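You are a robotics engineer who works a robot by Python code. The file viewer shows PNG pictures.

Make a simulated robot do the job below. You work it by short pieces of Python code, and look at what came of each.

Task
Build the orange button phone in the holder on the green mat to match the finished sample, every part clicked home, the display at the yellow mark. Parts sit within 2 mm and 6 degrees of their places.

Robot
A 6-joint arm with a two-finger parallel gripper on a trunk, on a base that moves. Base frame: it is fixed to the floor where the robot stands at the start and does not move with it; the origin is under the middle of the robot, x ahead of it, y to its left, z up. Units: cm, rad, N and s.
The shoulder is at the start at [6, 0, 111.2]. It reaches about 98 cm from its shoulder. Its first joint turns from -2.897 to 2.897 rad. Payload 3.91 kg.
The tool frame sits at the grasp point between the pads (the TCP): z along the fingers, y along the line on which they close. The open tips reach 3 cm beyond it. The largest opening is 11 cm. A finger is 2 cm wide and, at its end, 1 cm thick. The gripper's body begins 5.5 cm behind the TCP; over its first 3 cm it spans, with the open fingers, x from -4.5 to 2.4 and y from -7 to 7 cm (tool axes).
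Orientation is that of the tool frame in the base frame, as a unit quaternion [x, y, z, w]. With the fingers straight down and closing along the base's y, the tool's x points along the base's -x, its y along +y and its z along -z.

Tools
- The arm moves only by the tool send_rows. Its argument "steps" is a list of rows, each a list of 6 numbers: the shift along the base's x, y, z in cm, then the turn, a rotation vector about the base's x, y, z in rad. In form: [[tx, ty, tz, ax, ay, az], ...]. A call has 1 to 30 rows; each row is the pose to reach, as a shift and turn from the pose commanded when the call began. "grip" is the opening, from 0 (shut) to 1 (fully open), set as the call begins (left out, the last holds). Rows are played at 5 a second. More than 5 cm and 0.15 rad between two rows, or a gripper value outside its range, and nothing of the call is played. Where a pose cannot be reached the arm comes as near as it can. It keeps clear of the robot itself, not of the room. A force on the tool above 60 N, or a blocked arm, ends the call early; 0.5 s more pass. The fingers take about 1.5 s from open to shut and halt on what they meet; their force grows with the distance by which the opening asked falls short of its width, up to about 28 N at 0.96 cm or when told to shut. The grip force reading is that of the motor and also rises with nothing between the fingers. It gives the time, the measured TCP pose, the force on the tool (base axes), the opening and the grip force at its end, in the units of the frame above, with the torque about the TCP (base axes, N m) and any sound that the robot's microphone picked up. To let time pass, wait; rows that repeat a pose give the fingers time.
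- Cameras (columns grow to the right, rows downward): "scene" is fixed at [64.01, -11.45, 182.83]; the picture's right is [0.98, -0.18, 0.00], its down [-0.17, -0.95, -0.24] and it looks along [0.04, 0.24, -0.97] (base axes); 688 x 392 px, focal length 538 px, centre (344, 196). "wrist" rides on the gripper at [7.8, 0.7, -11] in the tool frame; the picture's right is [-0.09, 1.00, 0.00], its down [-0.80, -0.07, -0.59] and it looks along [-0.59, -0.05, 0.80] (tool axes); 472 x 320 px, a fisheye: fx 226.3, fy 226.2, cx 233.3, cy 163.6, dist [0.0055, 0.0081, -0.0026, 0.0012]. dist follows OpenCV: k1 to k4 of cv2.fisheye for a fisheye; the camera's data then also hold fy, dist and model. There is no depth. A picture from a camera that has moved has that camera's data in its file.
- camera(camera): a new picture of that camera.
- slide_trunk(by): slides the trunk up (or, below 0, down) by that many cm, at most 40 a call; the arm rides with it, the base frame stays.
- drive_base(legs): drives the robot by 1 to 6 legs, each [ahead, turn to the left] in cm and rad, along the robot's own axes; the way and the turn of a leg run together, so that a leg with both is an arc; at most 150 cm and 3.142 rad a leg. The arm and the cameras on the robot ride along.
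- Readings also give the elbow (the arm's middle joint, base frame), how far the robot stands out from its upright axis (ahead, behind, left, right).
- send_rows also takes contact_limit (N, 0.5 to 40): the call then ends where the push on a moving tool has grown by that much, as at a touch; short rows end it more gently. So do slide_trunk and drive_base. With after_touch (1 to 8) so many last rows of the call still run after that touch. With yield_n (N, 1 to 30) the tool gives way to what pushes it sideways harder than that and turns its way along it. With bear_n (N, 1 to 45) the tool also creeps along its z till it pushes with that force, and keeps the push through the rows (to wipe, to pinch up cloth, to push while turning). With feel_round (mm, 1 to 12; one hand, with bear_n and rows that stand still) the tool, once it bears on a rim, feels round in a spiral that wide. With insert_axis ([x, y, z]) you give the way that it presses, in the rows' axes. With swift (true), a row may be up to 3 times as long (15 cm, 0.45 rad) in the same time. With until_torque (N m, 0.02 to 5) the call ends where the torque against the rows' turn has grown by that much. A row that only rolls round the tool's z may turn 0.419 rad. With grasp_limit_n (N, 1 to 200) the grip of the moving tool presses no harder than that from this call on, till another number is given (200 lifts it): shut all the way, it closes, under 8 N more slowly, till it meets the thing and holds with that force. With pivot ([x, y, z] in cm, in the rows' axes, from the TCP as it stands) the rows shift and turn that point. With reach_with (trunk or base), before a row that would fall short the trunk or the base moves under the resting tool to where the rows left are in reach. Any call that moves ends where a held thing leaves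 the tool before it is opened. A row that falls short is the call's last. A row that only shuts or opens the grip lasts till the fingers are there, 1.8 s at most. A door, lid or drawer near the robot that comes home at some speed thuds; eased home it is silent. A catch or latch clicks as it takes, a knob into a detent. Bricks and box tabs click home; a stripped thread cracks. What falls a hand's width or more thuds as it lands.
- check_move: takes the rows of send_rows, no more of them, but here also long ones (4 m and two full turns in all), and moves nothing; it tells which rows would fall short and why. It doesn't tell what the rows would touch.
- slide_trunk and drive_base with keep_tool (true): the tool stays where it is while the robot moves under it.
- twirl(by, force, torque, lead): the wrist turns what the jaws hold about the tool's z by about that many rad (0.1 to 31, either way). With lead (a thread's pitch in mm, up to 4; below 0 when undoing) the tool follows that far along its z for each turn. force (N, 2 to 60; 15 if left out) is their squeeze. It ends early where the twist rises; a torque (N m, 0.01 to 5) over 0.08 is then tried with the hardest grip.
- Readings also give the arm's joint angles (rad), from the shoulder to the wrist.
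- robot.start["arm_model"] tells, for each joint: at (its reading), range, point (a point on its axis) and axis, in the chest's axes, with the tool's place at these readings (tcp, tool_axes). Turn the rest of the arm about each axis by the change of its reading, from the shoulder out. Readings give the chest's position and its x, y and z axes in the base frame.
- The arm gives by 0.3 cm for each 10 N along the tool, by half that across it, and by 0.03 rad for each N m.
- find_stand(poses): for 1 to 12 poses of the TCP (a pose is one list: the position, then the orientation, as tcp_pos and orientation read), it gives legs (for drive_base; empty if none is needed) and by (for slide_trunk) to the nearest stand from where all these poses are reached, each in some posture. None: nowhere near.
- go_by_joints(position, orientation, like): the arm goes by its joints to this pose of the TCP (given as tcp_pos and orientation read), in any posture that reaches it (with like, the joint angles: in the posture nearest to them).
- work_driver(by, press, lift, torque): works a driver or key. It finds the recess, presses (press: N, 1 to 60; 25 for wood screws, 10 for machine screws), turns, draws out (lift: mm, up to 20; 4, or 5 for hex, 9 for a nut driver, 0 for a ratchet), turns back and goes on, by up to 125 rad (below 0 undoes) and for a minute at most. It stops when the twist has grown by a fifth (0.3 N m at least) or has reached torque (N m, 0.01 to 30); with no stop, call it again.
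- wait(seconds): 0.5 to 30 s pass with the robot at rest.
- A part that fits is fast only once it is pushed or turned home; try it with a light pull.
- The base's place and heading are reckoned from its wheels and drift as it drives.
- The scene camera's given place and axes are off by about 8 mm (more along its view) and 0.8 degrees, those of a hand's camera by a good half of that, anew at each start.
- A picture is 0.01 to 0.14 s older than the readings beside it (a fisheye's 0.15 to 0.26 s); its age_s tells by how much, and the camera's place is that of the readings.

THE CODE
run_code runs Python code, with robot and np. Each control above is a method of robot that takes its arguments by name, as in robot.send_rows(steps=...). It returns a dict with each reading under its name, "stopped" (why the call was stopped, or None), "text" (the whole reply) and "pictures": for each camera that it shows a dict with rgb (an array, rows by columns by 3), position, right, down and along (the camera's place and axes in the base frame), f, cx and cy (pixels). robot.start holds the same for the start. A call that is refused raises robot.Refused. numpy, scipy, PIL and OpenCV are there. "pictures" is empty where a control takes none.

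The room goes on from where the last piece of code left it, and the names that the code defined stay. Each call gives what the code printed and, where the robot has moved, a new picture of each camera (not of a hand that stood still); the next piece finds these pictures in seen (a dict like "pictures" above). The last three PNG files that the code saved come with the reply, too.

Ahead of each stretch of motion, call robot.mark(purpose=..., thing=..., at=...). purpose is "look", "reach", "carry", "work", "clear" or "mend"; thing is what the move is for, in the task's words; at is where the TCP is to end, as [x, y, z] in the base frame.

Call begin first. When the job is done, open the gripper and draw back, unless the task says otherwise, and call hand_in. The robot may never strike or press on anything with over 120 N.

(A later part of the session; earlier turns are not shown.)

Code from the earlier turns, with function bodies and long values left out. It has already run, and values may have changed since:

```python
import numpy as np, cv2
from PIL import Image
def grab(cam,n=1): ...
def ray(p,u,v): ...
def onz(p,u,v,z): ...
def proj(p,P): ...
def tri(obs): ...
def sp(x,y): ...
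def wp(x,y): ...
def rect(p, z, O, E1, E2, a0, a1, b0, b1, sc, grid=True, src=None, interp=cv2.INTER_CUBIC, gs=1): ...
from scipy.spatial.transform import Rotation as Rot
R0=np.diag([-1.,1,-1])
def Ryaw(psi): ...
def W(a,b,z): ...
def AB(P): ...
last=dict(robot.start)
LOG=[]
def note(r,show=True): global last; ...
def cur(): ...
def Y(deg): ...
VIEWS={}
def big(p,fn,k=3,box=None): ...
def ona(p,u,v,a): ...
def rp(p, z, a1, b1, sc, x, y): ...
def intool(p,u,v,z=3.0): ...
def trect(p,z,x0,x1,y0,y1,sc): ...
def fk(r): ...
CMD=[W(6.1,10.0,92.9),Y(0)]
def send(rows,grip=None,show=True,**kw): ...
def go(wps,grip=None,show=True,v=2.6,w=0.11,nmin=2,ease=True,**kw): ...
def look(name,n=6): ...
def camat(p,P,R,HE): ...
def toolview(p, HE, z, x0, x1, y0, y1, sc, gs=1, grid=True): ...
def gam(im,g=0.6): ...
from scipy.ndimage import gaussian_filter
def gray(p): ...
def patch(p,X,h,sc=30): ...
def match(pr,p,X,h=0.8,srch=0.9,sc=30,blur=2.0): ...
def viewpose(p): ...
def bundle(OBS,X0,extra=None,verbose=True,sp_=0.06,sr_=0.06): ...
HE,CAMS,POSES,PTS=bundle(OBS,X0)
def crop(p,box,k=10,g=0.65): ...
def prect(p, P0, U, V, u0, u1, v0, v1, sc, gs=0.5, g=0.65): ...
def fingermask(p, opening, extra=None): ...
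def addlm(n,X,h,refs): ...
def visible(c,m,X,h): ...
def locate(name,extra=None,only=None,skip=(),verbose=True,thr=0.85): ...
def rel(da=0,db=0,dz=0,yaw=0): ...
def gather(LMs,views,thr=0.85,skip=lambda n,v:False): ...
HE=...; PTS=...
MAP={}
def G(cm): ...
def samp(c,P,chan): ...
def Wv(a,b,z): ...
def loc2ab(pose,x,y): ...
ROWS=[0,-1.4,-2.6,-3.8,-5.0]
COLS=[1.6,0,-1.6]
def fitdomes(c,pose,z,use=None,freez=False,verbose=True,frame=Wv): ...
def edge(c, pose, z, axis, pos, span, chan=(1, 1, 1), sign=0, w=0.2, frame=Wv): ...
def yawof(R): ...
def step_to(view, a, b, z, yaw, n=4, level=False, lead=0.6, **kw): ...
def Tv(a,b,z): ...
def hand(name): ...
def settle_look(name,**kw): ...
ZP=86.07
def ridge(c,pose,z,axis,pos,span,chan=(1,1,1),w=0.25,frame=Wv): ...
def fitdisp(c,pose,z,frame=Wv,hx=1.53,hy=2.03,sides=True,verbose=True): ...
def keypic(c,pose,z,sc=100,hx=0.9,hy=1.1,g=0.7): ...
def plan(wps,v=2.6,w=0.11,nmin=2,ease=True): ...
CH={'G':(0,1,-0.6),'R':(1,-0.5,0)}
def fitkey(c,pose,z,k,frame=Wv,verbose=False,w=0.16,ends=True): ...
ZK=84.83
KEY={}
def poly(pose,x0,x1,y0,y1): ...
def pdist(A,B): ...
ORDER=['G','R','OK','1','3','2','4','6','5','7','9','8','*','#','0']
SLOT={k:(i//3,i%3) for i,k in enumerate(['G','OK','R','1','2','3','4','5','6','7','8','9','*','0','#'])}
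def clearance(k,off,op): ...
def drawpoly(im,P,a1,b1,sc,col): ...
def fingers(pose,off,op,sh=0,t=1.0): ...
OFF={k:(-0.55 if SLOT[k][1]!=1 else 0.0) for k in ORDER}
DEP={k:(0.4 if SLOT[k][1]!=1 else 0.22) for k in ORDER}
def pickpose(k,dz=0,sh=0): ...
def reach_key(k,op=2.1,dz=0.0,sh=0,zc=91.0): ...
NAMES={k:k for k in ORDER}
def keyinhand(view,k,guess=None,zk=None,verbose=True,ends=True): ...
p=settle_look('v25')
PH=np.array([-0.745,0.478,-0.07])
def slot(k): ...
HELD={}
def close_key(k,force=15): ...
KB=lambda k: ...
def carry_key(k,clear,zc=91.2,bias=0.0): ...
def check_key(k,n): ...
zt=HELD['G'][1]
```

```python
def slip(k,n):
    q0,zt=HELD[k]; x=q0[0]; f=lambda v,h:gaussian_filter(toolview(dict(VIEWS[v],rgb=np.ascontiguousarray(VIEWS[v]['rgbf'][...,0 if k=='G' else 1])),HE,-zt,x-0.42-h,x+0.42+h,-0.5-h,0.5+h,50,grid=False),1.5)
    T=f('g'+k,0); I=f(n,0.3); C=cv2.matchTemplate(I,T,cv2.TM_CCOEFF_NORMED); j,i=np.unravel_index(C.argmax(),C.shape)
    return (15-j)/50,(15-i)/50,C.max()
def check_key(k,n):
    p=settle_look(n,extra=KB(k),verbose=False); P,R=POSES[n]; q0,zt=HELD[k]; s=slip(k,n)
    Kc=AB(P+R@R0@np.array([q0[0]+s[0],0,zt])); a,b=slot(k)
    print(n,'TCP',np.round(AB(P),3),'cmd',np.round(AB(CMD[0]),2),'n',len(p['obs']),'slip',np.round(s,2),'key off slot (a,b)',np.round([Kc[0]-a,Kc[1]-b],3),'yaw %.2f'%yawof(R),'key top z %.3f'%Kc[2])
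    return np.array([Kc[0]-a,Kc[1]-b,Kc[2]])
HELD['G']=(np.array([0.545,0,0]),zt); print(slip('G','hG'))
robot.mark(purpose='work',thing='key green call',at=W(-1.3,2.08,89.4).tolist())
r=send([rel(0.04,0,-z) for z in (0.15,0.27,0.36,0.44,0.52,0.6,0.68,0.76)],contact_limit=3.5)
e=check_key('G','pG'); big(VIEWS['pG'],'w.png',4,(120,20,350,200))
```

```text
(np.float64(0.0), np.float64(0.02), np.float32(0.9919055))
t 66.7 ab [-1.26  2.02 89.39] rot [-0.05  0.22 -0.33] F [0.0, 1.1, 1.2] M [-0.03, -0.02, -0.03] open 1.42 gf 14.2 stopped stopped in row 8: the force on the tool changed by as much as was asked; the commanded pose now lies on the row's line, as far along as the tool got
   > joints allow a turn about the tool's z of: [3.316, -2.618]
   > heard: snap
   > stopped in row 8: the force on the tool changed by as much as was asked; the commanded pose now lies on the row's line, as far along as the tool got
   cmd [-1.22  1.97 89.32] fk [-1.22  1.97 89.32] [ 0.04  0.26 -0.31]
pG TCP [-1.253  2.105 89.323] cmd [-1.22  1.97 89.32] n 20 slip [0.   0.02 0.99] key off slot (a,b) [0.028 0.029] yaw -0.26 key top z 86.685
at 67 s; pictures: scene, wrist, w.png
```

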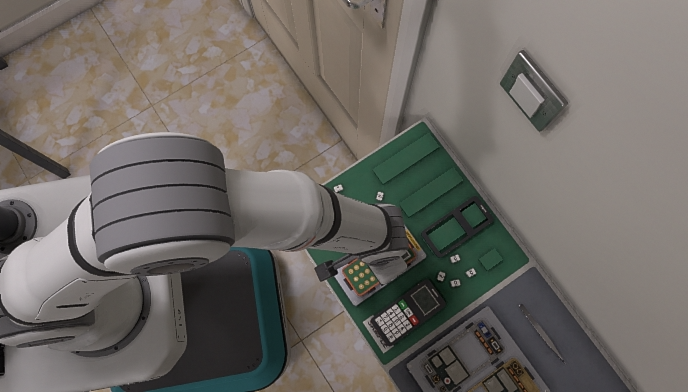

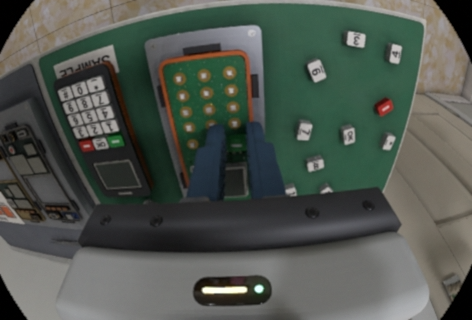

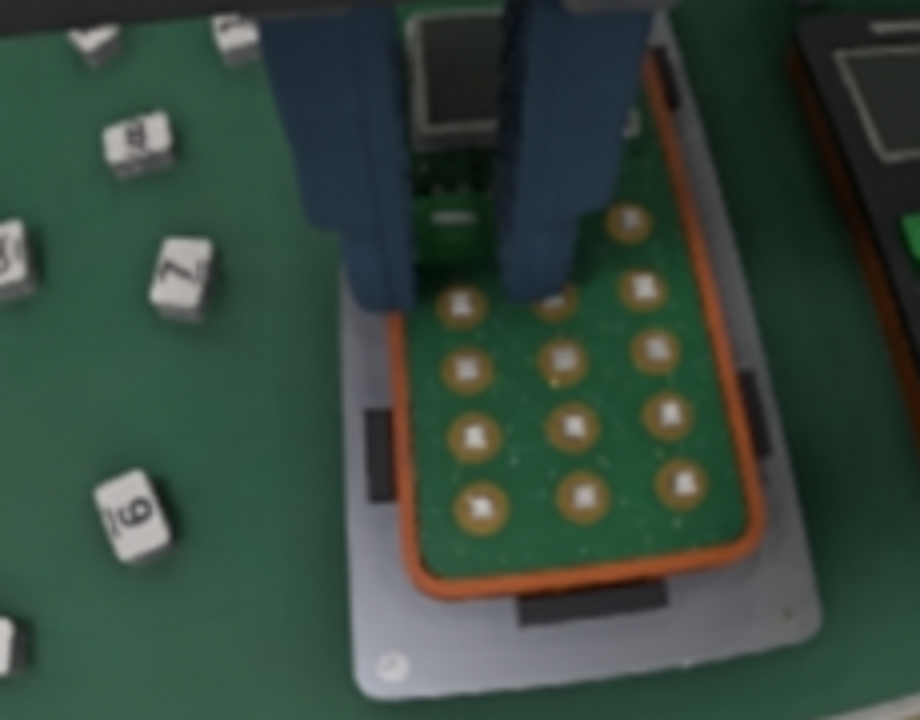

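```python
def pull_release(k,view,op=2.1):
    CMD[0]=POSES[view][0].copy()
    r=send([rel(0,0,z) for z in (0.1,0.1,0.1)],show=False)
    f=[l for l in r['text'].split('\n') if 'mean force' in l or 'heard' in l]; print('pull',f,r['wrist_force'])
    Fz=float(f[0].split(',')[-1].strip(' ]'))
    if Fz>-0.8: print('NO PULL FELT'); return False
    robot.mark(purpose='clear',thing='key '+NAMES[k],at=(CMD[0]+[0,0,0.9]).tolist())
    send([rel(0,0,-0.04)],grip=G(op),show=False); return True
ZS=86.69
def carry_key(k,clear,zc=91.2,bias=0.0):
    q,zt=HELD[k]; a,b=slot(k); a+=bias-q[0]; z=ZS-zt+clear; p0=AB(CMD[0]); y0=yawof(CMD[1]); t=np.array([a,b]); d=t-p0[:2]; u=d/np.linalg.norm(d)
    robot.mark(purpose='carry',thing='key '+NAMES[k],at=W(a,b,z-clear).tolist())
    wps=[(W(*(p0[:2]+0.03*u),p0[2]+1.1),Y(y0)),(W(*(p0[:2]+0.2*d),90.4),Y(0.82*y0)),(W(*(p0[:2]+0.6*d),zc),Y(0.38*y0)),(W(*(t-0.2*u),max(z+0.45,90.6)),Y(0.02*y0)),(W(a,b,z),Y(0))]
    return go(wps,v=2.2,w=0.135)
if pull_release('G','pG'):
    reach_key('R')
    p=settle_look('rR'); keyinhand('rR','R'); big(p,'w.png',4,(120,20,350,200))
```

```text
pull ['mean force: [0.45, -0.24, -2.08]'] [-0.7, -0.4, -1.6]
t 70.8 ab [-2.83 14.48 87.37] rot [-0.28  0.18 32.36] F [0.0, 0.3, -0.2] M [-0.02, -0.03, -0.03] open 2.11 gf 0.0 stopped None
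   > joints allow a turn about the tool's z of: [3.665, -2.269]
   cmd [-2.84 14.56 87.43] fk [-2.82 14.38 87.41] [-0.3   0.15 32.18]
rR pose [-2.806 14.602 87.464] [-0.29  0.07 32.27] read [-2.82 14.45 87.47] cmd [-2.84 14.56 87.43] n 6 rms 0.14 ['k1', 'k3', 'k4', 'k7', 'k8', 'k9']
key R in hand frame [ 0.44  -0.014  7.322] z -2.632 size [1.22 1.52] expected [ 0.51 -0.01  0.29]
at 71 s; pictures: scene, wrist, w.png
```

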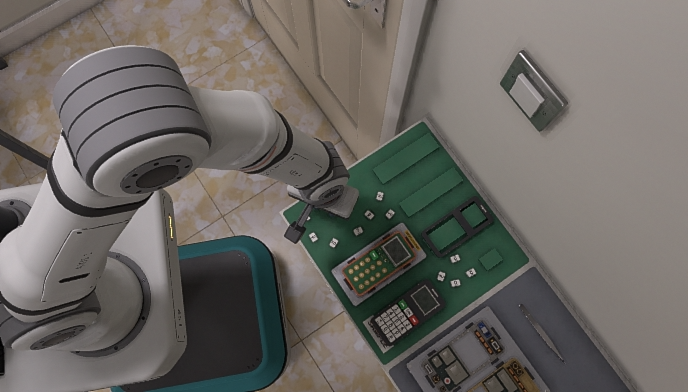

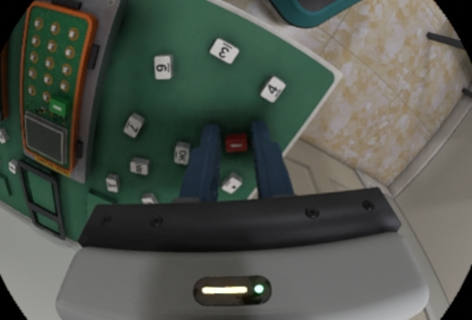

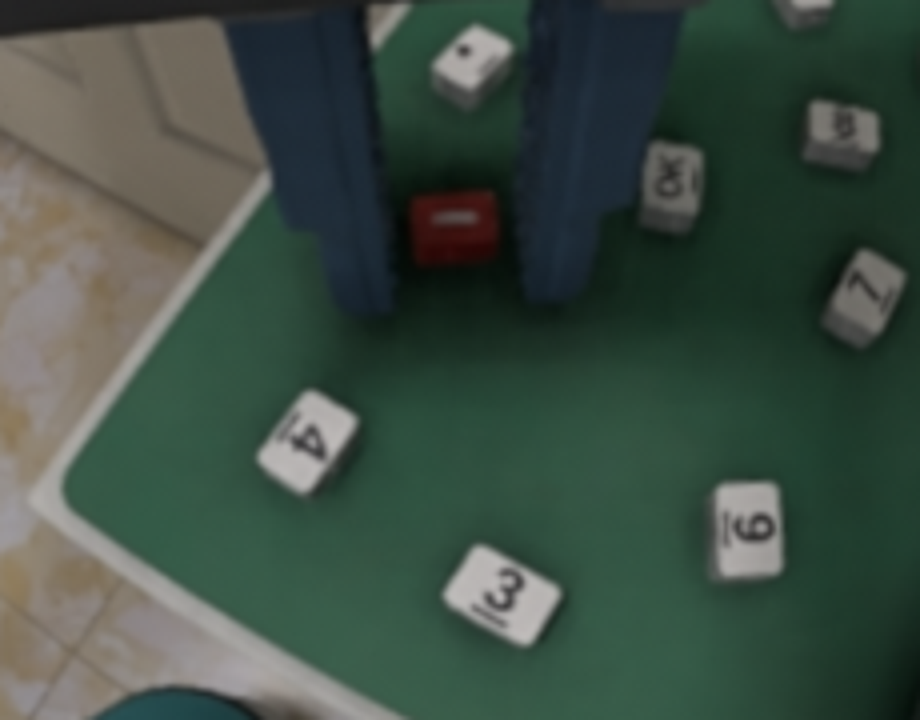

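```python
def close_key(k,force=15):
    send([[0]*6],grip=0,grasp_limit_n=force,show=False)
    MAP.pop('k'+k,None); n='g'+k; look(n); locate(n,verbose=False); P,R=POSES[n]
    d=R0@R.T@(W(KEY[k][0],KEY[k][1],ZK)-P); ch=CH.get(k,(1,1,1))
    f=np.mean([edge(hand(n),(d[0],0,0),d[2],0,0.535,s_,ch,-1,0.2,Tv) for s_ in((0.33,0.55),(-0.55,-0.33))])
    x=d[0]+f-0.535; HELD[k]=(np.array([x,0,0]),d[2])
    print('gripped',k,'TCP',np.round(AB(P),2),'n',len(VIEWS[n]['obs']),'width',last['opening'],'gf',last['gripper_force'],'x in hand %.3f (map %.3f) depth %.3f'%(x,d[0],3+d[2]))
    assert 1.3<last['opening']<1.56 and abs(x-d[0])<0.15
def seat_key(k,e,bias=0.0):
    # lower with the side correction first, press till the click
    D=e[2]-ZS; robot.mark(purpose='work',thing='key '+NAMES[k],at=(CMD[0]-[0,0,D]).tolist())
    zs=[z for z in np.arange(D-0.2,0.1,-0.22)[::-1]]+list(D+np.arange(-0.1,0.35,0.08))
    if D>0.6: zs=[0.06]+zs
    r=send([rel(bias-e[0],-e[1],-z) for z in zs],contact_limit=3.5,show=False)
    snap='heard: snap' in r['text']; print('seat',k,'snap',snap,'stopped',bool(r['stopped']),r['wrist_force'],[l for l in r['text'].split('\n') if 'heard' in l])
    e=check_key(k,'p'+k)
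    return snap and abs(e[2]-ZS)<0.1
close_key('R'); carry_key('R',0.8)
e=check_key('R','hR'); big(VIEWS['hR'],'w.png',4,(120,20,350,200))
```

```text
gripped R TCP [-2.77 14.6  87.49] n 6 width 1.41 gf 13.9 x in hand 0.566 (map 0.481) depth 0.344
t 75.4 ab [-1.26 -1.37 90.21] rot [0.22 0.05 0.25] F [0.0, 0.4, 0.2] M [0.0, -0.01, -0.05] open 1.41 gf 14.0 stopped None
   > joints allow a turn about the tool's z of: [3.491, -2.443]
   cmd [-1.31 -1.12 90.15] fk [-1.35 -1.29 90.08] [0.14 0.2  0.22]
hR TCP [-1.372 -1.122 90.13 ] cmd [-1.31 -1.12 90.15] n 17 slip [0.   0.02 1.  ] key off slot (a,b) [-0.064  0.011] yaw 0.27 key top z 87.473
at 76 s; pictures: scene, wrist, w.png
```

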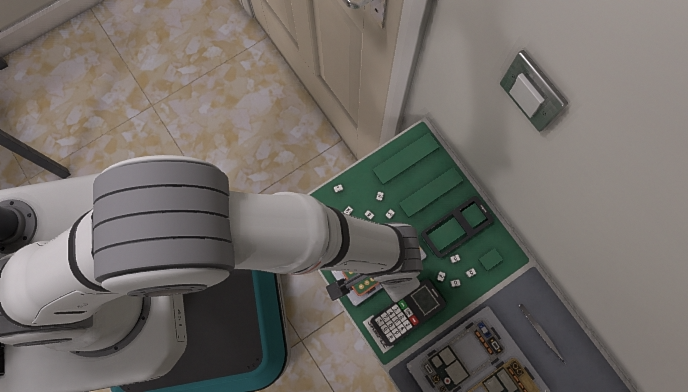

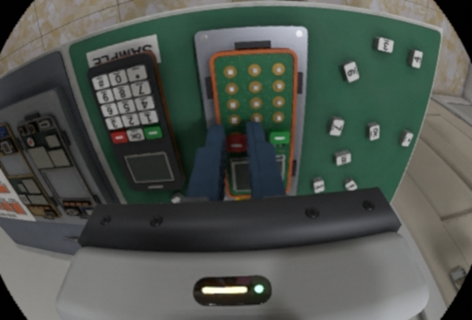

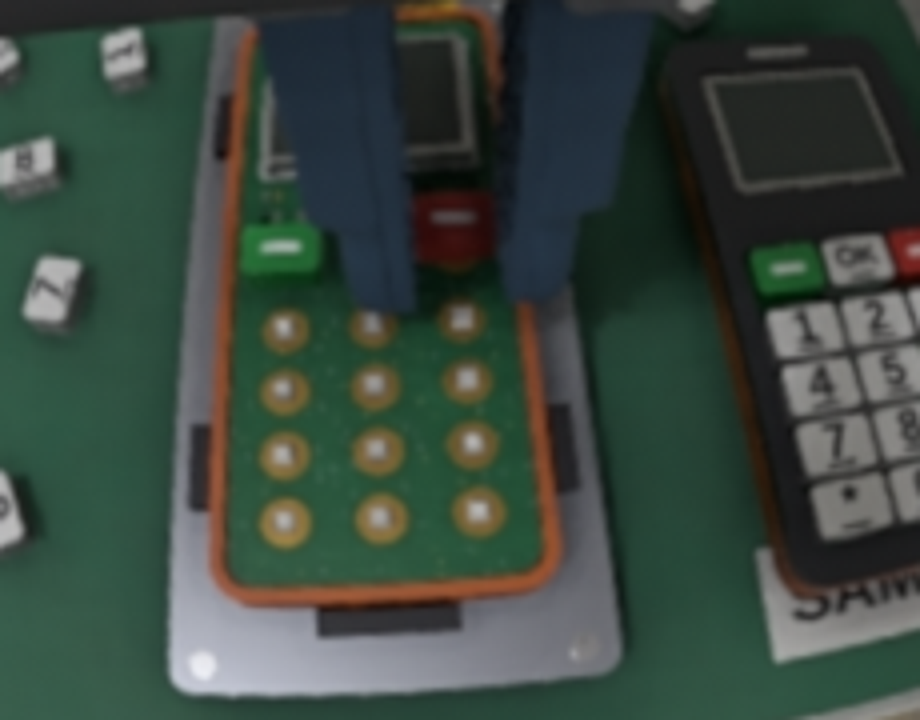

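```python
bar=ridge(hand('hR'),(0,0,0),HELD['R'][1],0,0.55,(-0.25,0.25),(0,1,0),0.35,Tv); print('bar',bar)
def blend(e,n):
    t=AB(POSES[n][0])-AB(CMD[0]); e=e.copy(); e[:2]-=0.6*(t[:2]-[0,0.01]); return e
e[0]+=bar-0.01-HELD['R'][0][0]; HELD['R'][0][0]=bar-0.01
ok=seat_key('R',blend(e,'hR'))
if ok and pull_release('R','pR'):
    reach_key('OK',op=2.0)
    p=settle_look('rOK'); keyinhand('rOK','OK'); big(p,'w.png',4,(120,20,350,200))
```

```text
bar 0.5675638403020007
seat R snap True stopped True [0.3, -1.3, 0.7] ['heard: snap']
pR TCP [-1.253 -1.179 89.301] cmd [-1.22 -1.34 89.31] n 17 slip [0.   0.04 1.  ] key off slot (a,b) [ 0.044 -0.041] yaw 0.37 key top z 86.643
pull ['mean force: [0.31, 0.4, 0.27]', 'heard: pop'] [0.2, 0.2, 0.1]
NO PULL FELT
at 80 s; pictures: scene, wrist
```

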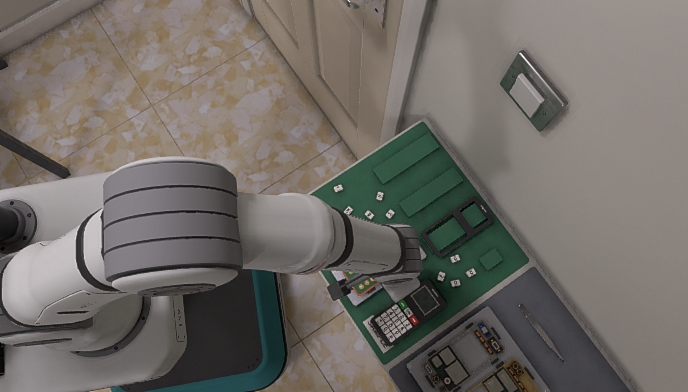

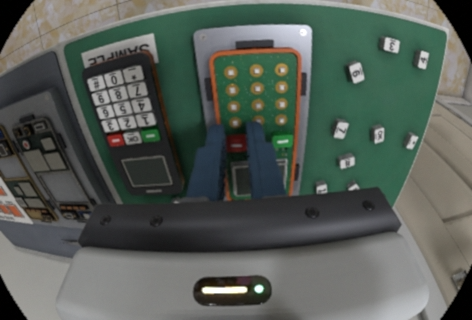

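```python
robot.mark(purpose='mend',thing='key red end',at=W(-1.3,-1.13,89.3).tolist())
send([rel(-0.02,0.02,0.2),rel(-0.035,0.04,0.35),rel(-0.04,0.04,0.38)],show=False)
e=check_key('R','hR2')
D=e[2]-86.66
r=send([rel(-e[0]*0.7,-e[1]*0.7,-z) for z in (D-0.25,D-0.12,D-0.04,D+0.04,D+0.12,D+0.2,D+0.2,D+0.2)])
e=check_key('R','pR2')
```

```text
hR2 TCP [-1.277 -1.136 89.791] cmd [-1.29 -1.14 89.78] n 17 slip [0.   0.02 1.  ] key off slot (a,b) [ 0.024 -0.004] yaw 0.27 key top z 87.134
t 82.5 ab [-1.4  -1.22 89.32] rot [0.34 0.07 0.25] F [2.5, 3.1, 3.9] M [0.08, 0.0, 0.05] open 1.41 gf 14.1 stopped None
   > mean force: [2.3, 1.83, 2.65]
   > joints allow a turn about the tool's z of: [3.491, -2.443]
   > heard: snap
   cmd [-1.31 -1.14 89.11] fk [-1.26 -1.3  89.32] [0.29 0.02 0.26]
pR2 TCP [-1.274 -1.152 89.305] cmd [-1.31 -1.14 89.11] n 17 slip [0.   0.04 1.  ] key off slot (a,b) [ 0.034 -0.015] yaw 0.30 key top z 86.650
at 83 s; pictures: scene, wrist
```

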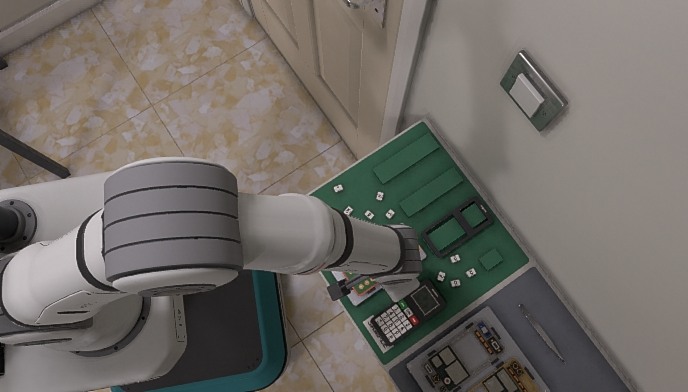

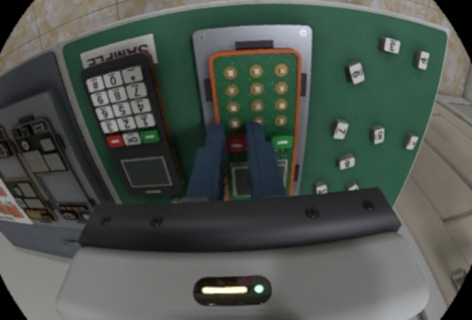

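```python
import re
def meanF(r=None):
    r=r or last; m=re.search(r'mean force: \[(.*?)\]',r['text']); return np.array([float(x) for x in m.group(1).split(',')])
print(meanF())
def pull(k,view,target=-1.1):
    F=meanF(); d=np.r_[F[:2]/80,(F[2]-target)/34,0,0,0]
    r=send([d*0.6,d,d,d,d],show=False); F2=meanF(r); heard=[l for l in r['text'].split('\n') if 'heard' in l]
    print('pull',k,'before',F,'after',F2,r['wrist_force'],heard)
    CMD[0]=POSES[view][0]+[0,0,0.03]
    return F2[2]<-0.4 and not heard
print(pull('R','pR2'))
```

```text
[2.53 1.74 3.06]
pull R before [2.53 1.74 3.06] after [ 0.4  -0.12  0.85] [-0.3, -0.7, 1.1] []
False
at 84 s; pictures: scene, wrist
```

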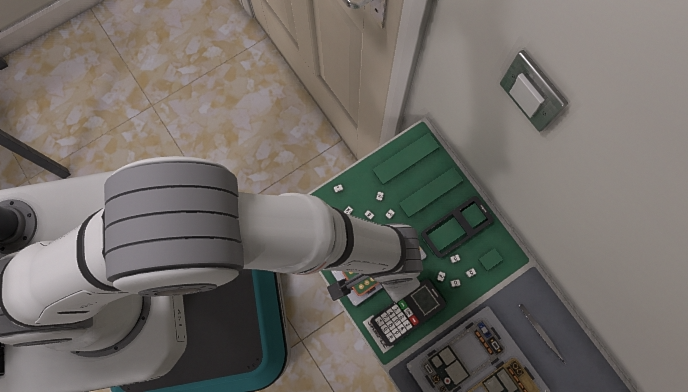

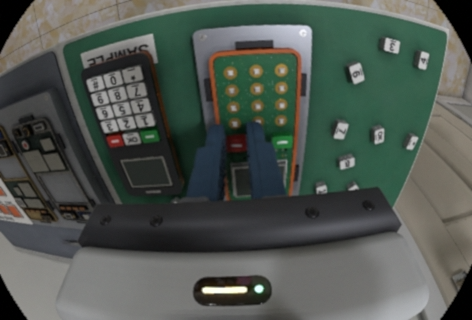

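```python
r=send([rel(0,0,0.06)]*4)
```

```text
t 85.0 ab [-1.22 -1.27 89.39] rot [0.2  0.16 0.25] F [0.4, 1.2, 0.4] M [0.01, 0.0, 0.03] open 1.41 gf 14.2 stopped None
   > mean force: [0.49, 1.41, -0.13]
   > joints allow a turn about the tool's z of: [3.491, -2.443]
   > heard: pop
   cmd [-1.27 -1.15 89.4 ] fk [-1.28 -1.35 89.35] [0.18 0.19 0.23]
at 85 s; pictures: scene, wrist
```

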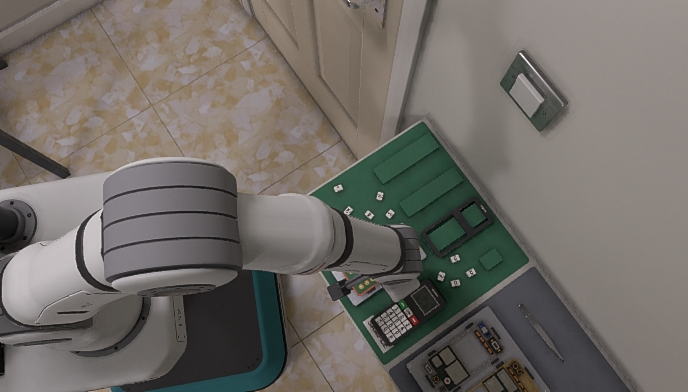

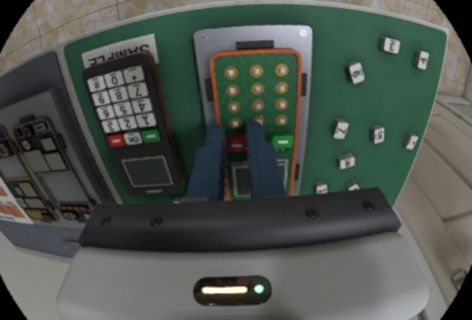

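```python
e=check_key('R','pR3'); print(meanF())
for v in('pG','hR','pR','pR2','pR3'):
    print(v,np.round(np.degrees(Rot.from_matrix(POSES[v][1]@Y(0).T).as_rotvec()),2),end=' '); fitdomes(CAMS[v],PH,ZP,freez=True,use=[(i,j) for i in(2,3,4) for j in range(3)])
smp=(-1.41,-9.43,0.65)
ims=[keypic(CAMS['v1'],(*loc2ab(smp,0,1.6),0.65),85.46,150),keypic(CAMS['v1'],(*loc2ab(smp,0,-1.6),0.65),85.46,150),keypic(CAMS['v22'],(*loc2ab(smp,0,1.6),0.65),85.46,150),keypic(CAMS['v22'],(*loc2ab(smp,0,-1.6),0.65),85.46,150)]
ims2=[keypic(CAMS['v2'],KEY['G'],ZK,150),keypic(CAMS['v25'],KEY['R'],ZK,150),keypic(CAMS['pR3'],(*slot('G'),0),ZS,150),keypic(CAMS['pR3'],(*slot('R'),0),ZS,150,g=0.5)]
Image.fromarray(np.vstack([np.hstack(ims),np.hstack(ims2)])).save('z.png')
big(VIEWS['pR3'],'w.png',8,(190,90,310,190))
for r in LOG[-16:]: print(r['time_s'],r['wrist_force'],r['moment'],r['joint angles'],[l for l in r['text'].split('\n') if 'heard' in l or 'mean' in l])
```

```text
pR3 TCP [-1.285 -1.217 89.401] cmd [-1.27 -1.15 89.4 ] n 17 slip [0.   0.02 1.  ] key off slot (a,b) [ 0.015 -0.083] yaw 0.27 key top z 86.744
[0.36 1.21 0.52]
pG [ 0.02  0.18 -0.26] domes [-0.77   0.495 -0.049] z 86.112 rms px 0.13
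hR [0.12 0.17 0.27] domes [-0.769  0.46  -0.082] z 86.130 rms px 0.15
pR [0.17 0.27 0.37] domes [-0.769  0.465 -0.083] z 86.127 rms px 0.17
pR2 [0.27 0.04 0.3 ] domes [-0.772  0.46  -0.174] z 86.124 rms px 0.16
pR3 [0.15 0.16 0.27] domes [-0.77   0.463 -0.051] z 86.129 rms px 0.14
68.5 [0.2, -0.4, 0.0] [0.01, 0.01, 0.0] [-0.016, 0.604, 0.0, 2.107, 0.0, 0.435, -0.41] ['heard: pop']
70.8 [0.0, 0.3, -0.2] [-0.02, -0.03, -0.03] [-0.293, 0.592, 0.0, 2.255, -0.017, 0.297, -0.675] []
71.3 [0.7, 0.6, -0.2] [0.03, 0.03, -0.03] [-0.293, 0.592, 0.0, 2.255, -0.017, 0.297, -0.675] ['mean force: [0.13, 0.19, 0.06]']
72.9 [-0.2, -0.5, -0.2] [-0.01, -0.02, 0.0] [-0.293, 0.592, 0.0, 2.253, -0.016, 0.298, -0.684] ['mean force: [0.03, -0.02, -0.15]']
75.4 [0.0, 0.4, 0.2] [0.0, -0.01, -0.05] [0.051, 0.606, 0.0, 2.066, 0.005, 0.473, -0.482] []
75.9 [0.2, 0.3, 0.4] [0.04, -0.02, -0.03] [0.051, 0.606, 0.0, 2.066, 0.003, 0.473, -0.482] ['mean force: [-0.52, -0.03, 0.42]']
78.4 [0.3, -1.3, 0.7] [0.05, 0.02, 0.02] [0.051, 0.625, 0.0, 2.061, 0.007, 0.459, -0.485] ['heard: snap']
79.0 [-0.4, 0.3, 0.9] [-0.02, 0.02, 0.06] [0.051, 0.625, 0.0, 2.061, 0.007, 0.461, -0.485] ['mean force: [0.11, -0.14, 0.95]']
79.6 [0.2, 0.2, 0.1] [0.03, 0.0, -0.01] [0.051, 0.623, 0.0, 2.061, 0.003, 0.459, -0.482] ['mean force: [0.31, 0.4, 0.27]', 'heard: pop']
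80.3 [-0.6, 0.5, -0.4] [-0.02, 0.03, 0.02] [0.051, 0.614, 0.0, 2.065, 0.003, 0.468, -0.48] []
80.8 [0.2, -0.1, -0.6] [0.02, 0.01, -0.01] [0.051, 0.614, 0.0, 2.063, 0.003, 0.468, -0.48] ['mean force: [0.02, 0.09, -0.11]']
82.5 [2.5, 3.1, 3.9] [0.08, 0.0, 0.05] [0.052, 0.623, 0.0, 2.065, 0.012, 0.454, -0.49] ['mean force: [2.3, 1.83, 2.65]', 'heard: snap']
83.0 [2.0, 2.7, 2.7] [0.1, -0.02, 0.03] [0.052, 0.623, 0.0, 2.065, 0.012, 0.454, -0.49] ['mean force: [2.53, 1.74, 3.06]']
84.1 [-0.3, -0.7, 1.1] [-0.03, 0.02, 0.07] [0.051, 0.625, 0.0, 2.061, 0.005, 0.459, -0.483] ['mean force: [0.4, -0.12, 0.85]']
85.0 [0.4, 1.2, 0.4] [0.01, 0.0, 0.03] [0.052, 0.623, 0.0, 2.063, 0.007, 0.459, -0.485] ['mean force: [0.49, 1.41, -0.13]', 'heard: pop']
85.5 [0.7, 0.8, 0.9] [0.0, 0.0, 0.02] [0.052, 0.623, 0.0, 2.063, 0.007, 0.459, -0.485] ['mean force: [0.36, 1.21, 0.52]']
at 86 s; pictures: scene, wrist, z.png, w.png
```

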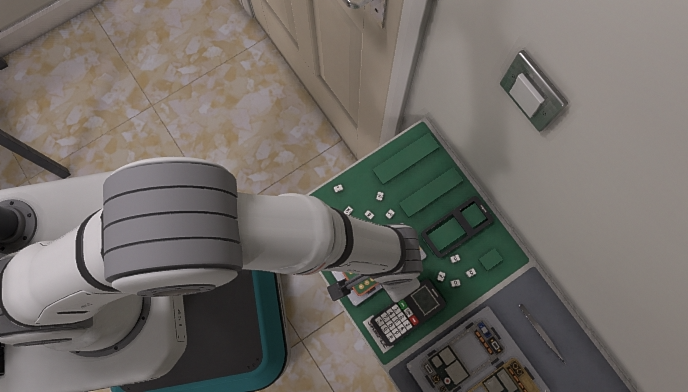

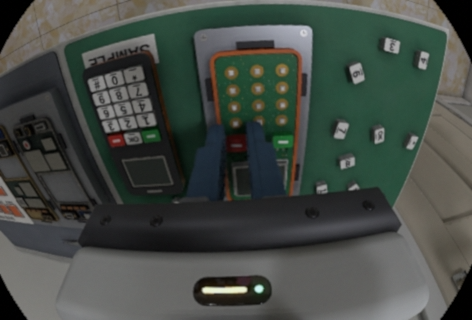

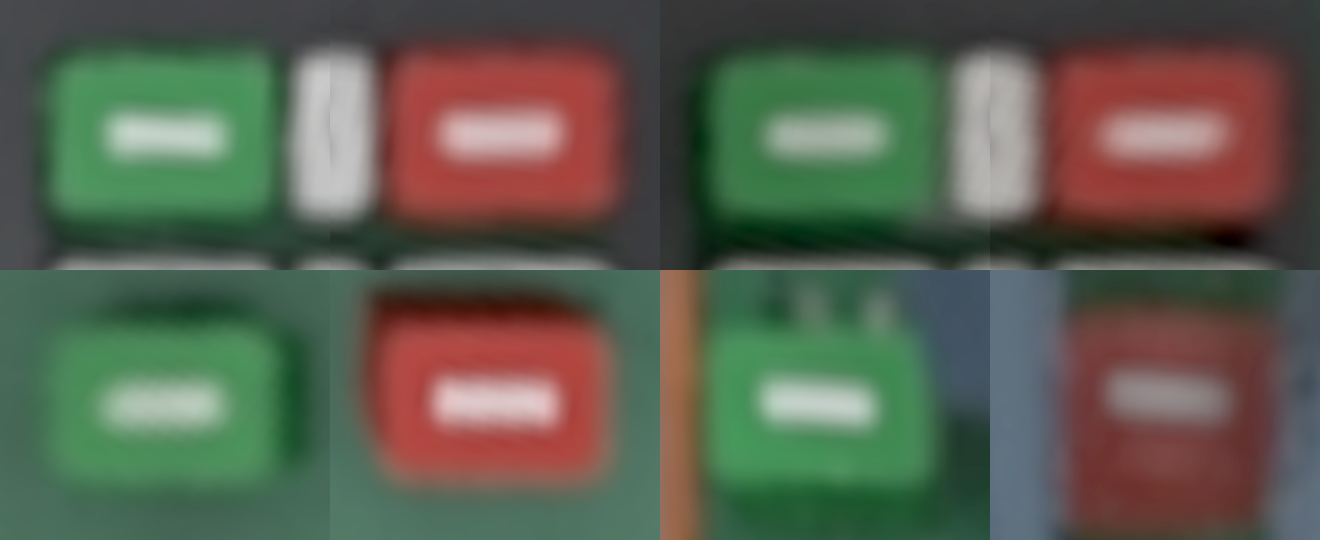

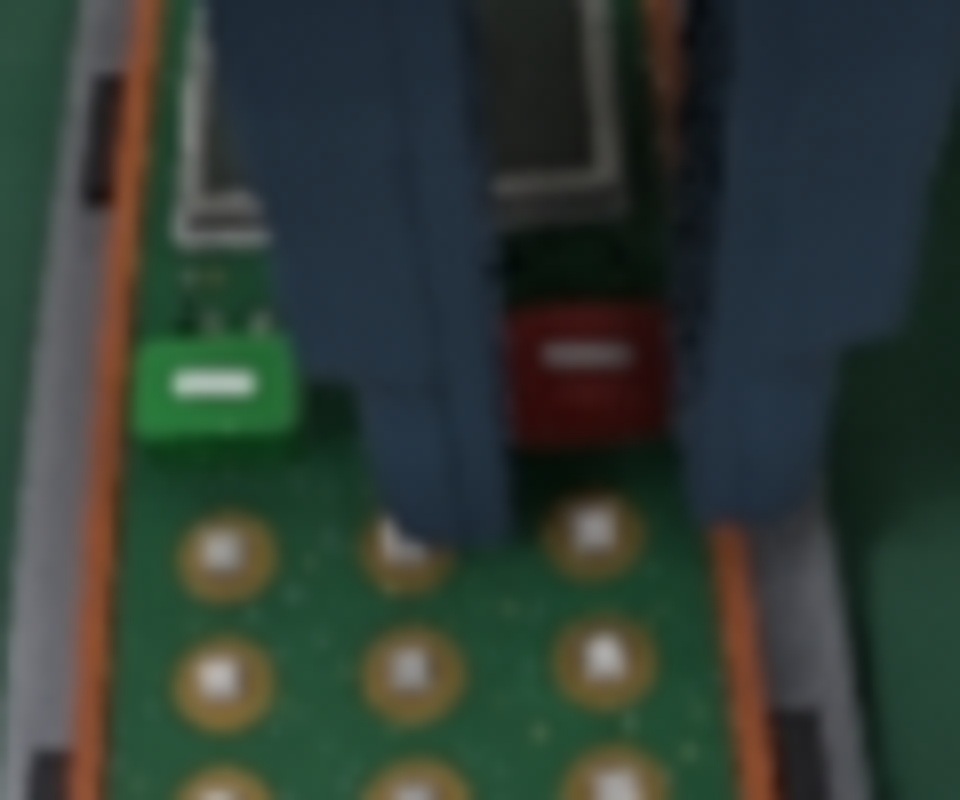

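```python
for r in LOG:
    h=[l for l in r['text'].split('\n') if 'heard' in l]
    if h: print(r['time_s'],h,r['opening'],r['wrist_force'])
def barpt(v,k,z):
    c=CAMS[v]; q=(*slot(k),0); ch=(1,0,0) if k=='G' else (0,1,0)
    g=np.linspace(-0.6,0.6,61); X,Yy=np.meshgrid(g*0.7,g); a,b=loc2ab(q,X,Yy); I=samp(c,Wv(a,b,z),ch); w=np.maximum(I-(I.max()+np.median(I))/2,0)
    return proj(c,W((a*w).sum()/w.sum(),(b*w).sum()/w.sum(),z))
for v in('rR','hR','pR','pR3','pG'): print(v,np.round(AB(onz(CAMS[v],*barpt(v,'G',86.7),86.7)),3))
print(np.round(slot('G'),3))
X,e=tri([(CAMS[v],*barpt(v,'G',86.7)) for v in('rR','hR','pR3')]); print(AB(X),e)
for v in('rR',):
    for z in(86.45,86.55): fitdisp(CAMS[v],(2.96,0.47,0),z)
```

```text
18.7 ['heard: snap'] 5.76 [-0.8, -1.8, 8.0]
39.2 ['heard: snap'] 0.71 [-2.0, -0.3, 11.3]
52.9 ['heard: snap'] 4.12 [0.6, -0.8, 0.4]
66.7 ['heard: snap'] 1.42 [0.0, 1.1, 1.2]
68.5 ['heard: pop'] 2.11 [0.2, -0.4, 0.0]
78.4 ['heard: snap'] 1.41 [0.3, -1.3, 0.7]
79.6 ['heard: pop'] 1.41 [0.2, 0.2, 0.1]
82.5 ['heard: snap'] 1.41 [2.5, 3.1, 3.9]
85.0 ['heard: pop'] 1.41 [0.4, 1.2, 0.4]
rR [-0.727  2.13  86.7  ]
hR [-0.731  2.073 86.7  ]
pR [-0.76   2.191 86.7  ]
pR3 [-0.739  2.124 86.7  ]
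pG [-0.714  2.133 86.7  ]
[-0.743  2.078]
[-0.71080358  2.10631355 86.66647332] [array([ 0.02, -0.11]), array([ 0.36, -0.01]), array([-0.35,  0.11])]
display [ 2.968  0.484 -0.284] size [3.039 4.052]
display [2.843 1.575 1.235] size [2.977 3.918]
at 86 s; pictures: none, as the robot has not moved
```

```python
def note(r,show=True):
    global last
    last=r; LOG.append({k:v for k,v in r.items() if k!='pictures'})
    if show:
        print('t',r['time_s'],'ab',np.round(AB(r['tcp_pos']),2),'F',r['wrist_force'],'M',r['moment'],'open',r['opening'],'gf',r['gripper_force'],'stopped',bool(r['stopped']))
    std=('time_s','tcp_pos','orientation','wrist_force','moment','opening','gripper_force','joint angles','elbow','trunk travel','robot x','stands out','chest ','joints allow','mean force')
    for l in r['text'].split('\n'):
        if not l.startswith(std) and 'changed by as much as was asked' not in l: print('   > t',r['time_s'],l)
    return r
robot.mark(purpose='mend',thing='key red end',at=W(-1.27,-1.15,89.3).tolist())
send([rel(0,0.0,0.2),rel(0,0,0.35),rel(0,0,0.38)],show=False,grasp_limit_n=9)
e=check_key('R','hR3'); print(last['gripper_force'])
ZS=86.66
ok=seat_key('R',blend(e,'hR3'),bias=0.02); print(meanF())
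```

```text
hR3 TCP [-1.323 -1.159 89.721] cmd [-1.27 -1.15 89.78] n 17 slip [0.   0.02 1.  ] key off slot (a,b) [-0.02  -0.031] yaw -0.23 key top z 87.065
8.8
   > t 88.6 heard: snap
seat R snap True stopped True [0.4, 0.2, 1.2] ['heard: snap']
pR TCP [-1.262 -1.154 89.303] cmd [-1.22 -1.34 89.31] n 17 slip [0.   0.02 1.  ] key off slot (a,b) [ 0.041 -0.024] yaw -0.18 key top z 86.646
[ 2.16 -0.49  0.71]
at 89 s; pictures: scene, wrist
```

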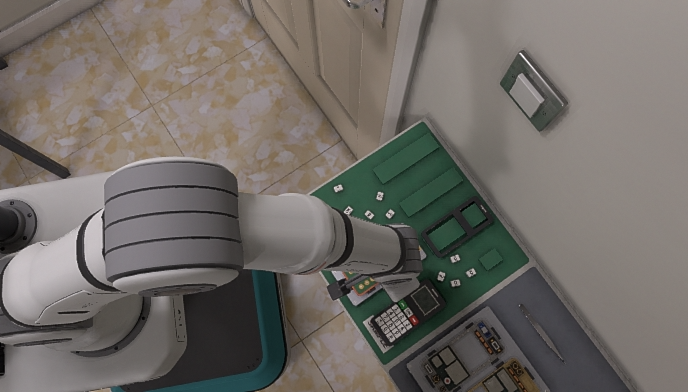

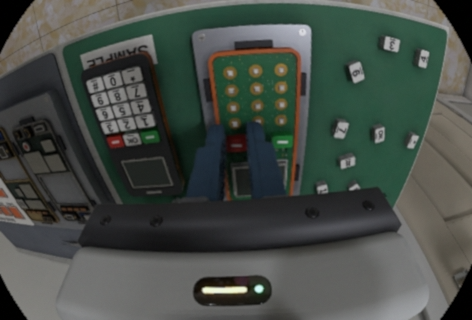

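```python
def release(k,view,op=2.1):
    F=meanF(); CMD[0]=POSES[view][0].copy()
    robot.mark(purpose='clear',thing='key '+NAMES[k],at=(CMD[0]+[0,0,0.9]).tolist())
    r=send([[0]*6],grip=G(op),show=False); return 'heard' not in r['text']
print(release('R','pR'))
p=settle_look('oR',verbose=True); big(p,'w.png',8,(190,90,310,190))
for k in 'GR': print(k,np.round(AB(onz(CAMS['oR'],*barpt('oR',k,86.66),86.66)),3),np.round(slot(k),3))
```

```text
True
oR pose [-1.344 -1.119 89.313] [0.16 0.16 0.28] read [-1.3  -1.18 89.32] cmd [-1.26 -1.15 89.3 ] n 16 rms 0.13 ['SAM2', 'SAM3', 'hc1', 'k3', 'k4', 'k7', 'k8', 'k9', 'kOK', 's1', 's3', 's7', 's9', 'sOK', 'sd2', 'sd4']
G [-0.717  2.202 86.66 ] [-0.743  2.078]
R [-0.687 -1.21  86.66 ] [-0.747 -1.122]
at 90 s; pictures: scene, wrist, w.png
```

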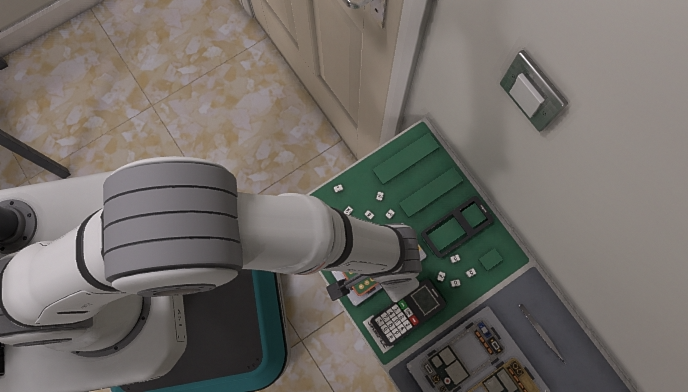

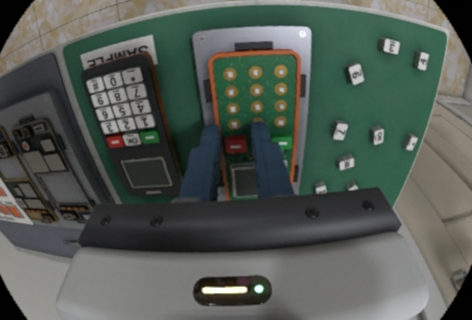

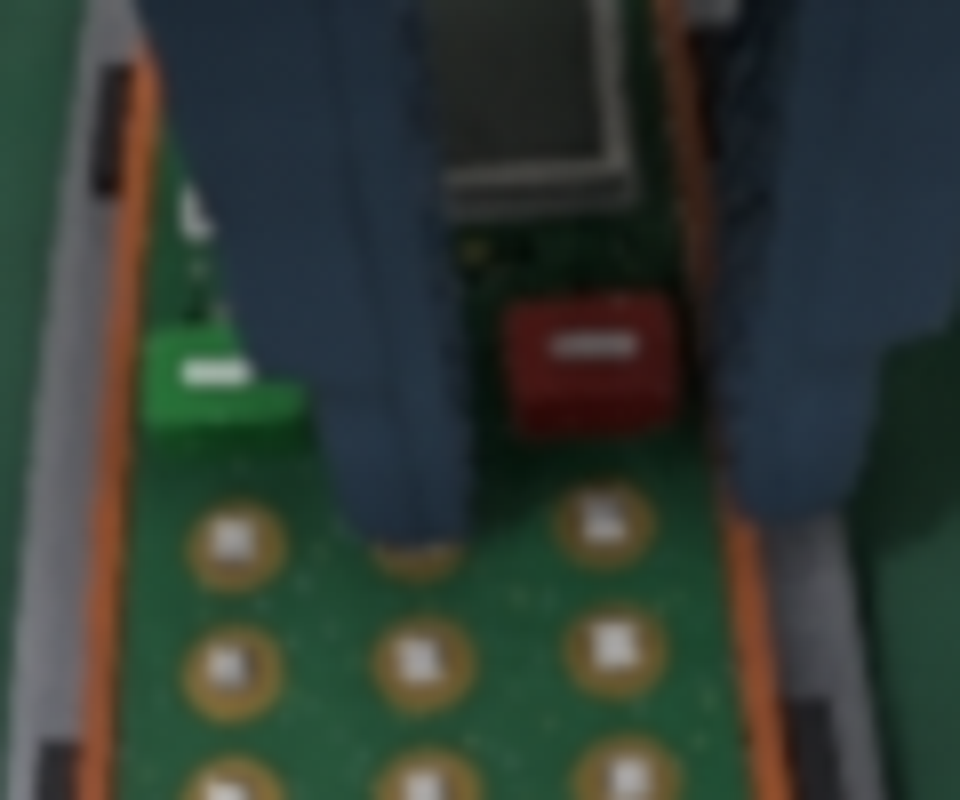

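```python
robot.mark(purpose='mend',thing='key green call',at=W(-1.27,2.1,89.35).tolist())
CMD[0]=POSES['oR'][0].copy()
go([(W(-1.33,-1.08,90.05),Y(0)),(W(-1.3,0.5,90.3),Y(0)),(W(-1.27,2.07,90.05),Y(0)),(W(-1.27,2.1,89.38),Y(0))],v=1.0,show=False)
send([[0]*6],grip=0,grasp_limit_n=9)
look('gG'); locate('gG',verbose=False); P,R=POSES['gG']; zt=86.75-P[2]
x=ridge(hand('gG'),(0,0,0),zt,0,0.55,(-0.25,0.25),(1,0,0),0.35,Tv)-0.01; HELD['G']=(np.array([x,0,0]),zt); print(AB(P),HELD['G'])
send([rel(0,0.0,0.2),rel(0,0,0.35),rel(0,0,0.38)],show=False)
e=check_key('G','hG')
ok=seat_key('G',blend(e,'hG'),bias=0.03); print(meanF())
```

```text
t 92.8 ab [-1.28  2.06 89.34] F [-0.9, -0.2, 0.5] M [-0.05, 0.01, -0.02] open 1.43 gf 8.1 stopped False
   cmd [-1.27  2.1  89.38] fk [-1.22  1.98 89.28] [0.07 0.14 0.27]
[-1.23927022  2.13459546 89.33001624] (array([0.47462231, 0.        , 0.        ]), np.float64(-2.580016239051929))
hG TCP [-1.279  2.074 89.746] cmd [-1.27  2.1  89.76] n 19 slip [0. 0. 1.] key off slot (a,b) [-0.065  0.006] yaw 0.25 key top z 87.165
   > t 95.7 heard: snap
seat G snap True stopped True [-2.4, 0.4, 0.2] ['heard: snap']
pG TCP [-1.22   2.092 89.346] cmd [-1.24  1.9  89.33] n 18 slip [0. 0. 1.] key off slot (a,b) [-0.009  0.025] yaw 0.26 key top z 86.764
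[-2.04 -0.48 -0.48]
at 96 s; pictures: scene, wrist
```

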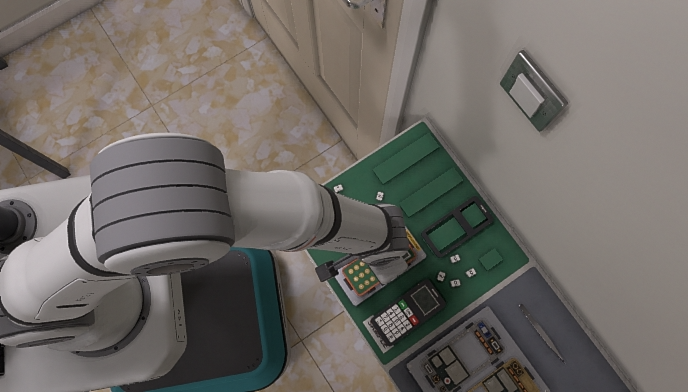

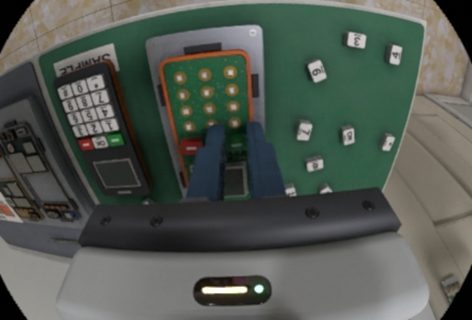

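```python
def release(k,view,op=2.1):
    F=meanF(); CMD[0]=POSES[view][0].copy()
    if F[2]<0.6: send([[0,0,-(1.6-F[2])/33,0,0,0]],show=False)
    robot.mark(purpose='clear',thing='key '+NAMES[k],at=(CMD[0]+[0,0,0.9]).tolist())
    r=send([[0]*6],grip=G(op),show=False); return 'heard' not in r['text']
ok=release('G','pG',op=2.0); print(ok)
if ok:
    reach_key('OK',op=2.0)
    p=settle_look('rOK'); keyinhand('rOK','OK'); big(p,'w.png',4,(120,20,350,200))
```

```text
True
t 101.7 ab [ 0.29 11.62 87.6 ] F [-0.6, -0.3, 0.2] M [-0.01, -0.03, 0.0] open 2.04 gf 0.0 stopped False
   cmd [ 0.25 11.67 87.61] fk [ 0.3  11.59 87.51] [ -0.19   0.37 104.93]
rOK pose [ 0.25  11.806 87.548] [ -0.19   0.26 104.92] read [ 0.29 11.57 87.6 ] cmd [ 0.25 11.67 87.61] n 8 rms 0.28 ['hc1', 'k#', 'k1', 'k3', 'k7', 'k8', 'k9', 'rs']
key OK in hand frame [-0.135  0.02  -1.398] z -2.719 size [1.03 1.51] expected [-0.12  0.02  0.32]
at 102 s; pictures: scene, wrist, w.png
```

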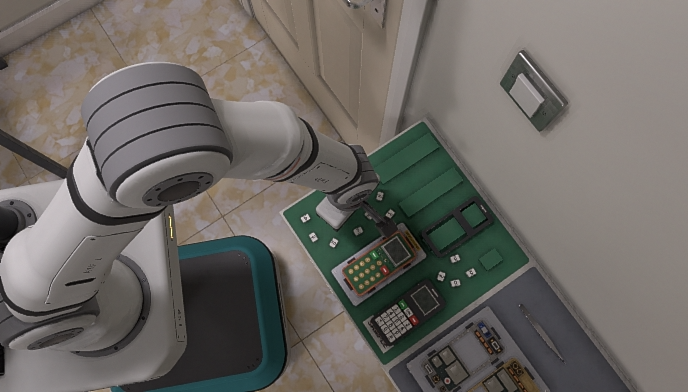

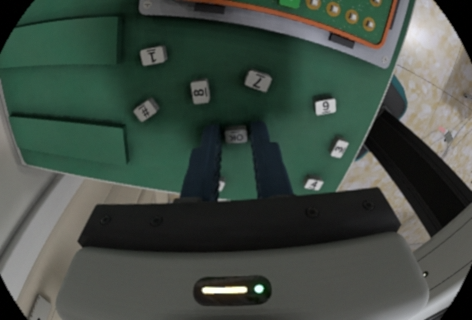

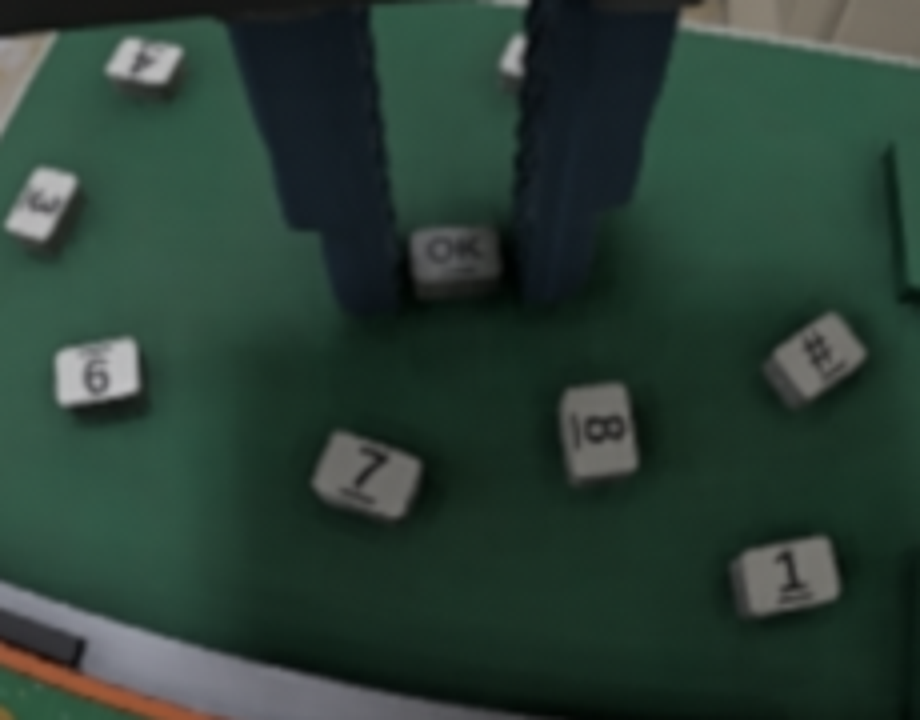

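```python
close_key('OK',force=10); carry_key('OK',0.82,bias=0.03)
e=check_key('OK','hOK'); big(VIEWS['hOK'],'w.png',8,(180,80,300,190))
fitdomes(CAMS['hOK'],PH,86.1,use=[(i,j) for i in(1,2,3,4) for j in range(3) if i>1 or j==1]);
```

```text
gripped OK TCP [ 0.28 11.79 87.57] n 8 width 1.43 gf 8.6 x in hand -0.182 (map -0.106) depth 0.262
t 107.9 ab [-0.53  0.38 90.25] F [0.1, -0.1, 0.5] M [-0.01, -0.01, -0.03] open 1.43 gf 7.8 stopped False
   cmd [-0.53  0.48 90.22] fk [-0.51  0.31 90.26] [-0.09  0.09 -0.23]
hOK TCP [-0.54   0.499 90.271] cmd [-0.53  0.48 90.22] n 18 slip [0.04 0.   0.37] key off slot (a,b) [0.055 0.022] yaw -0.17 key top z 87.533
domes [-0.75   0.481 -0.031] z 86.100 rms px 0.13
at 108 s; pictures: scene, wrist, w.png
```

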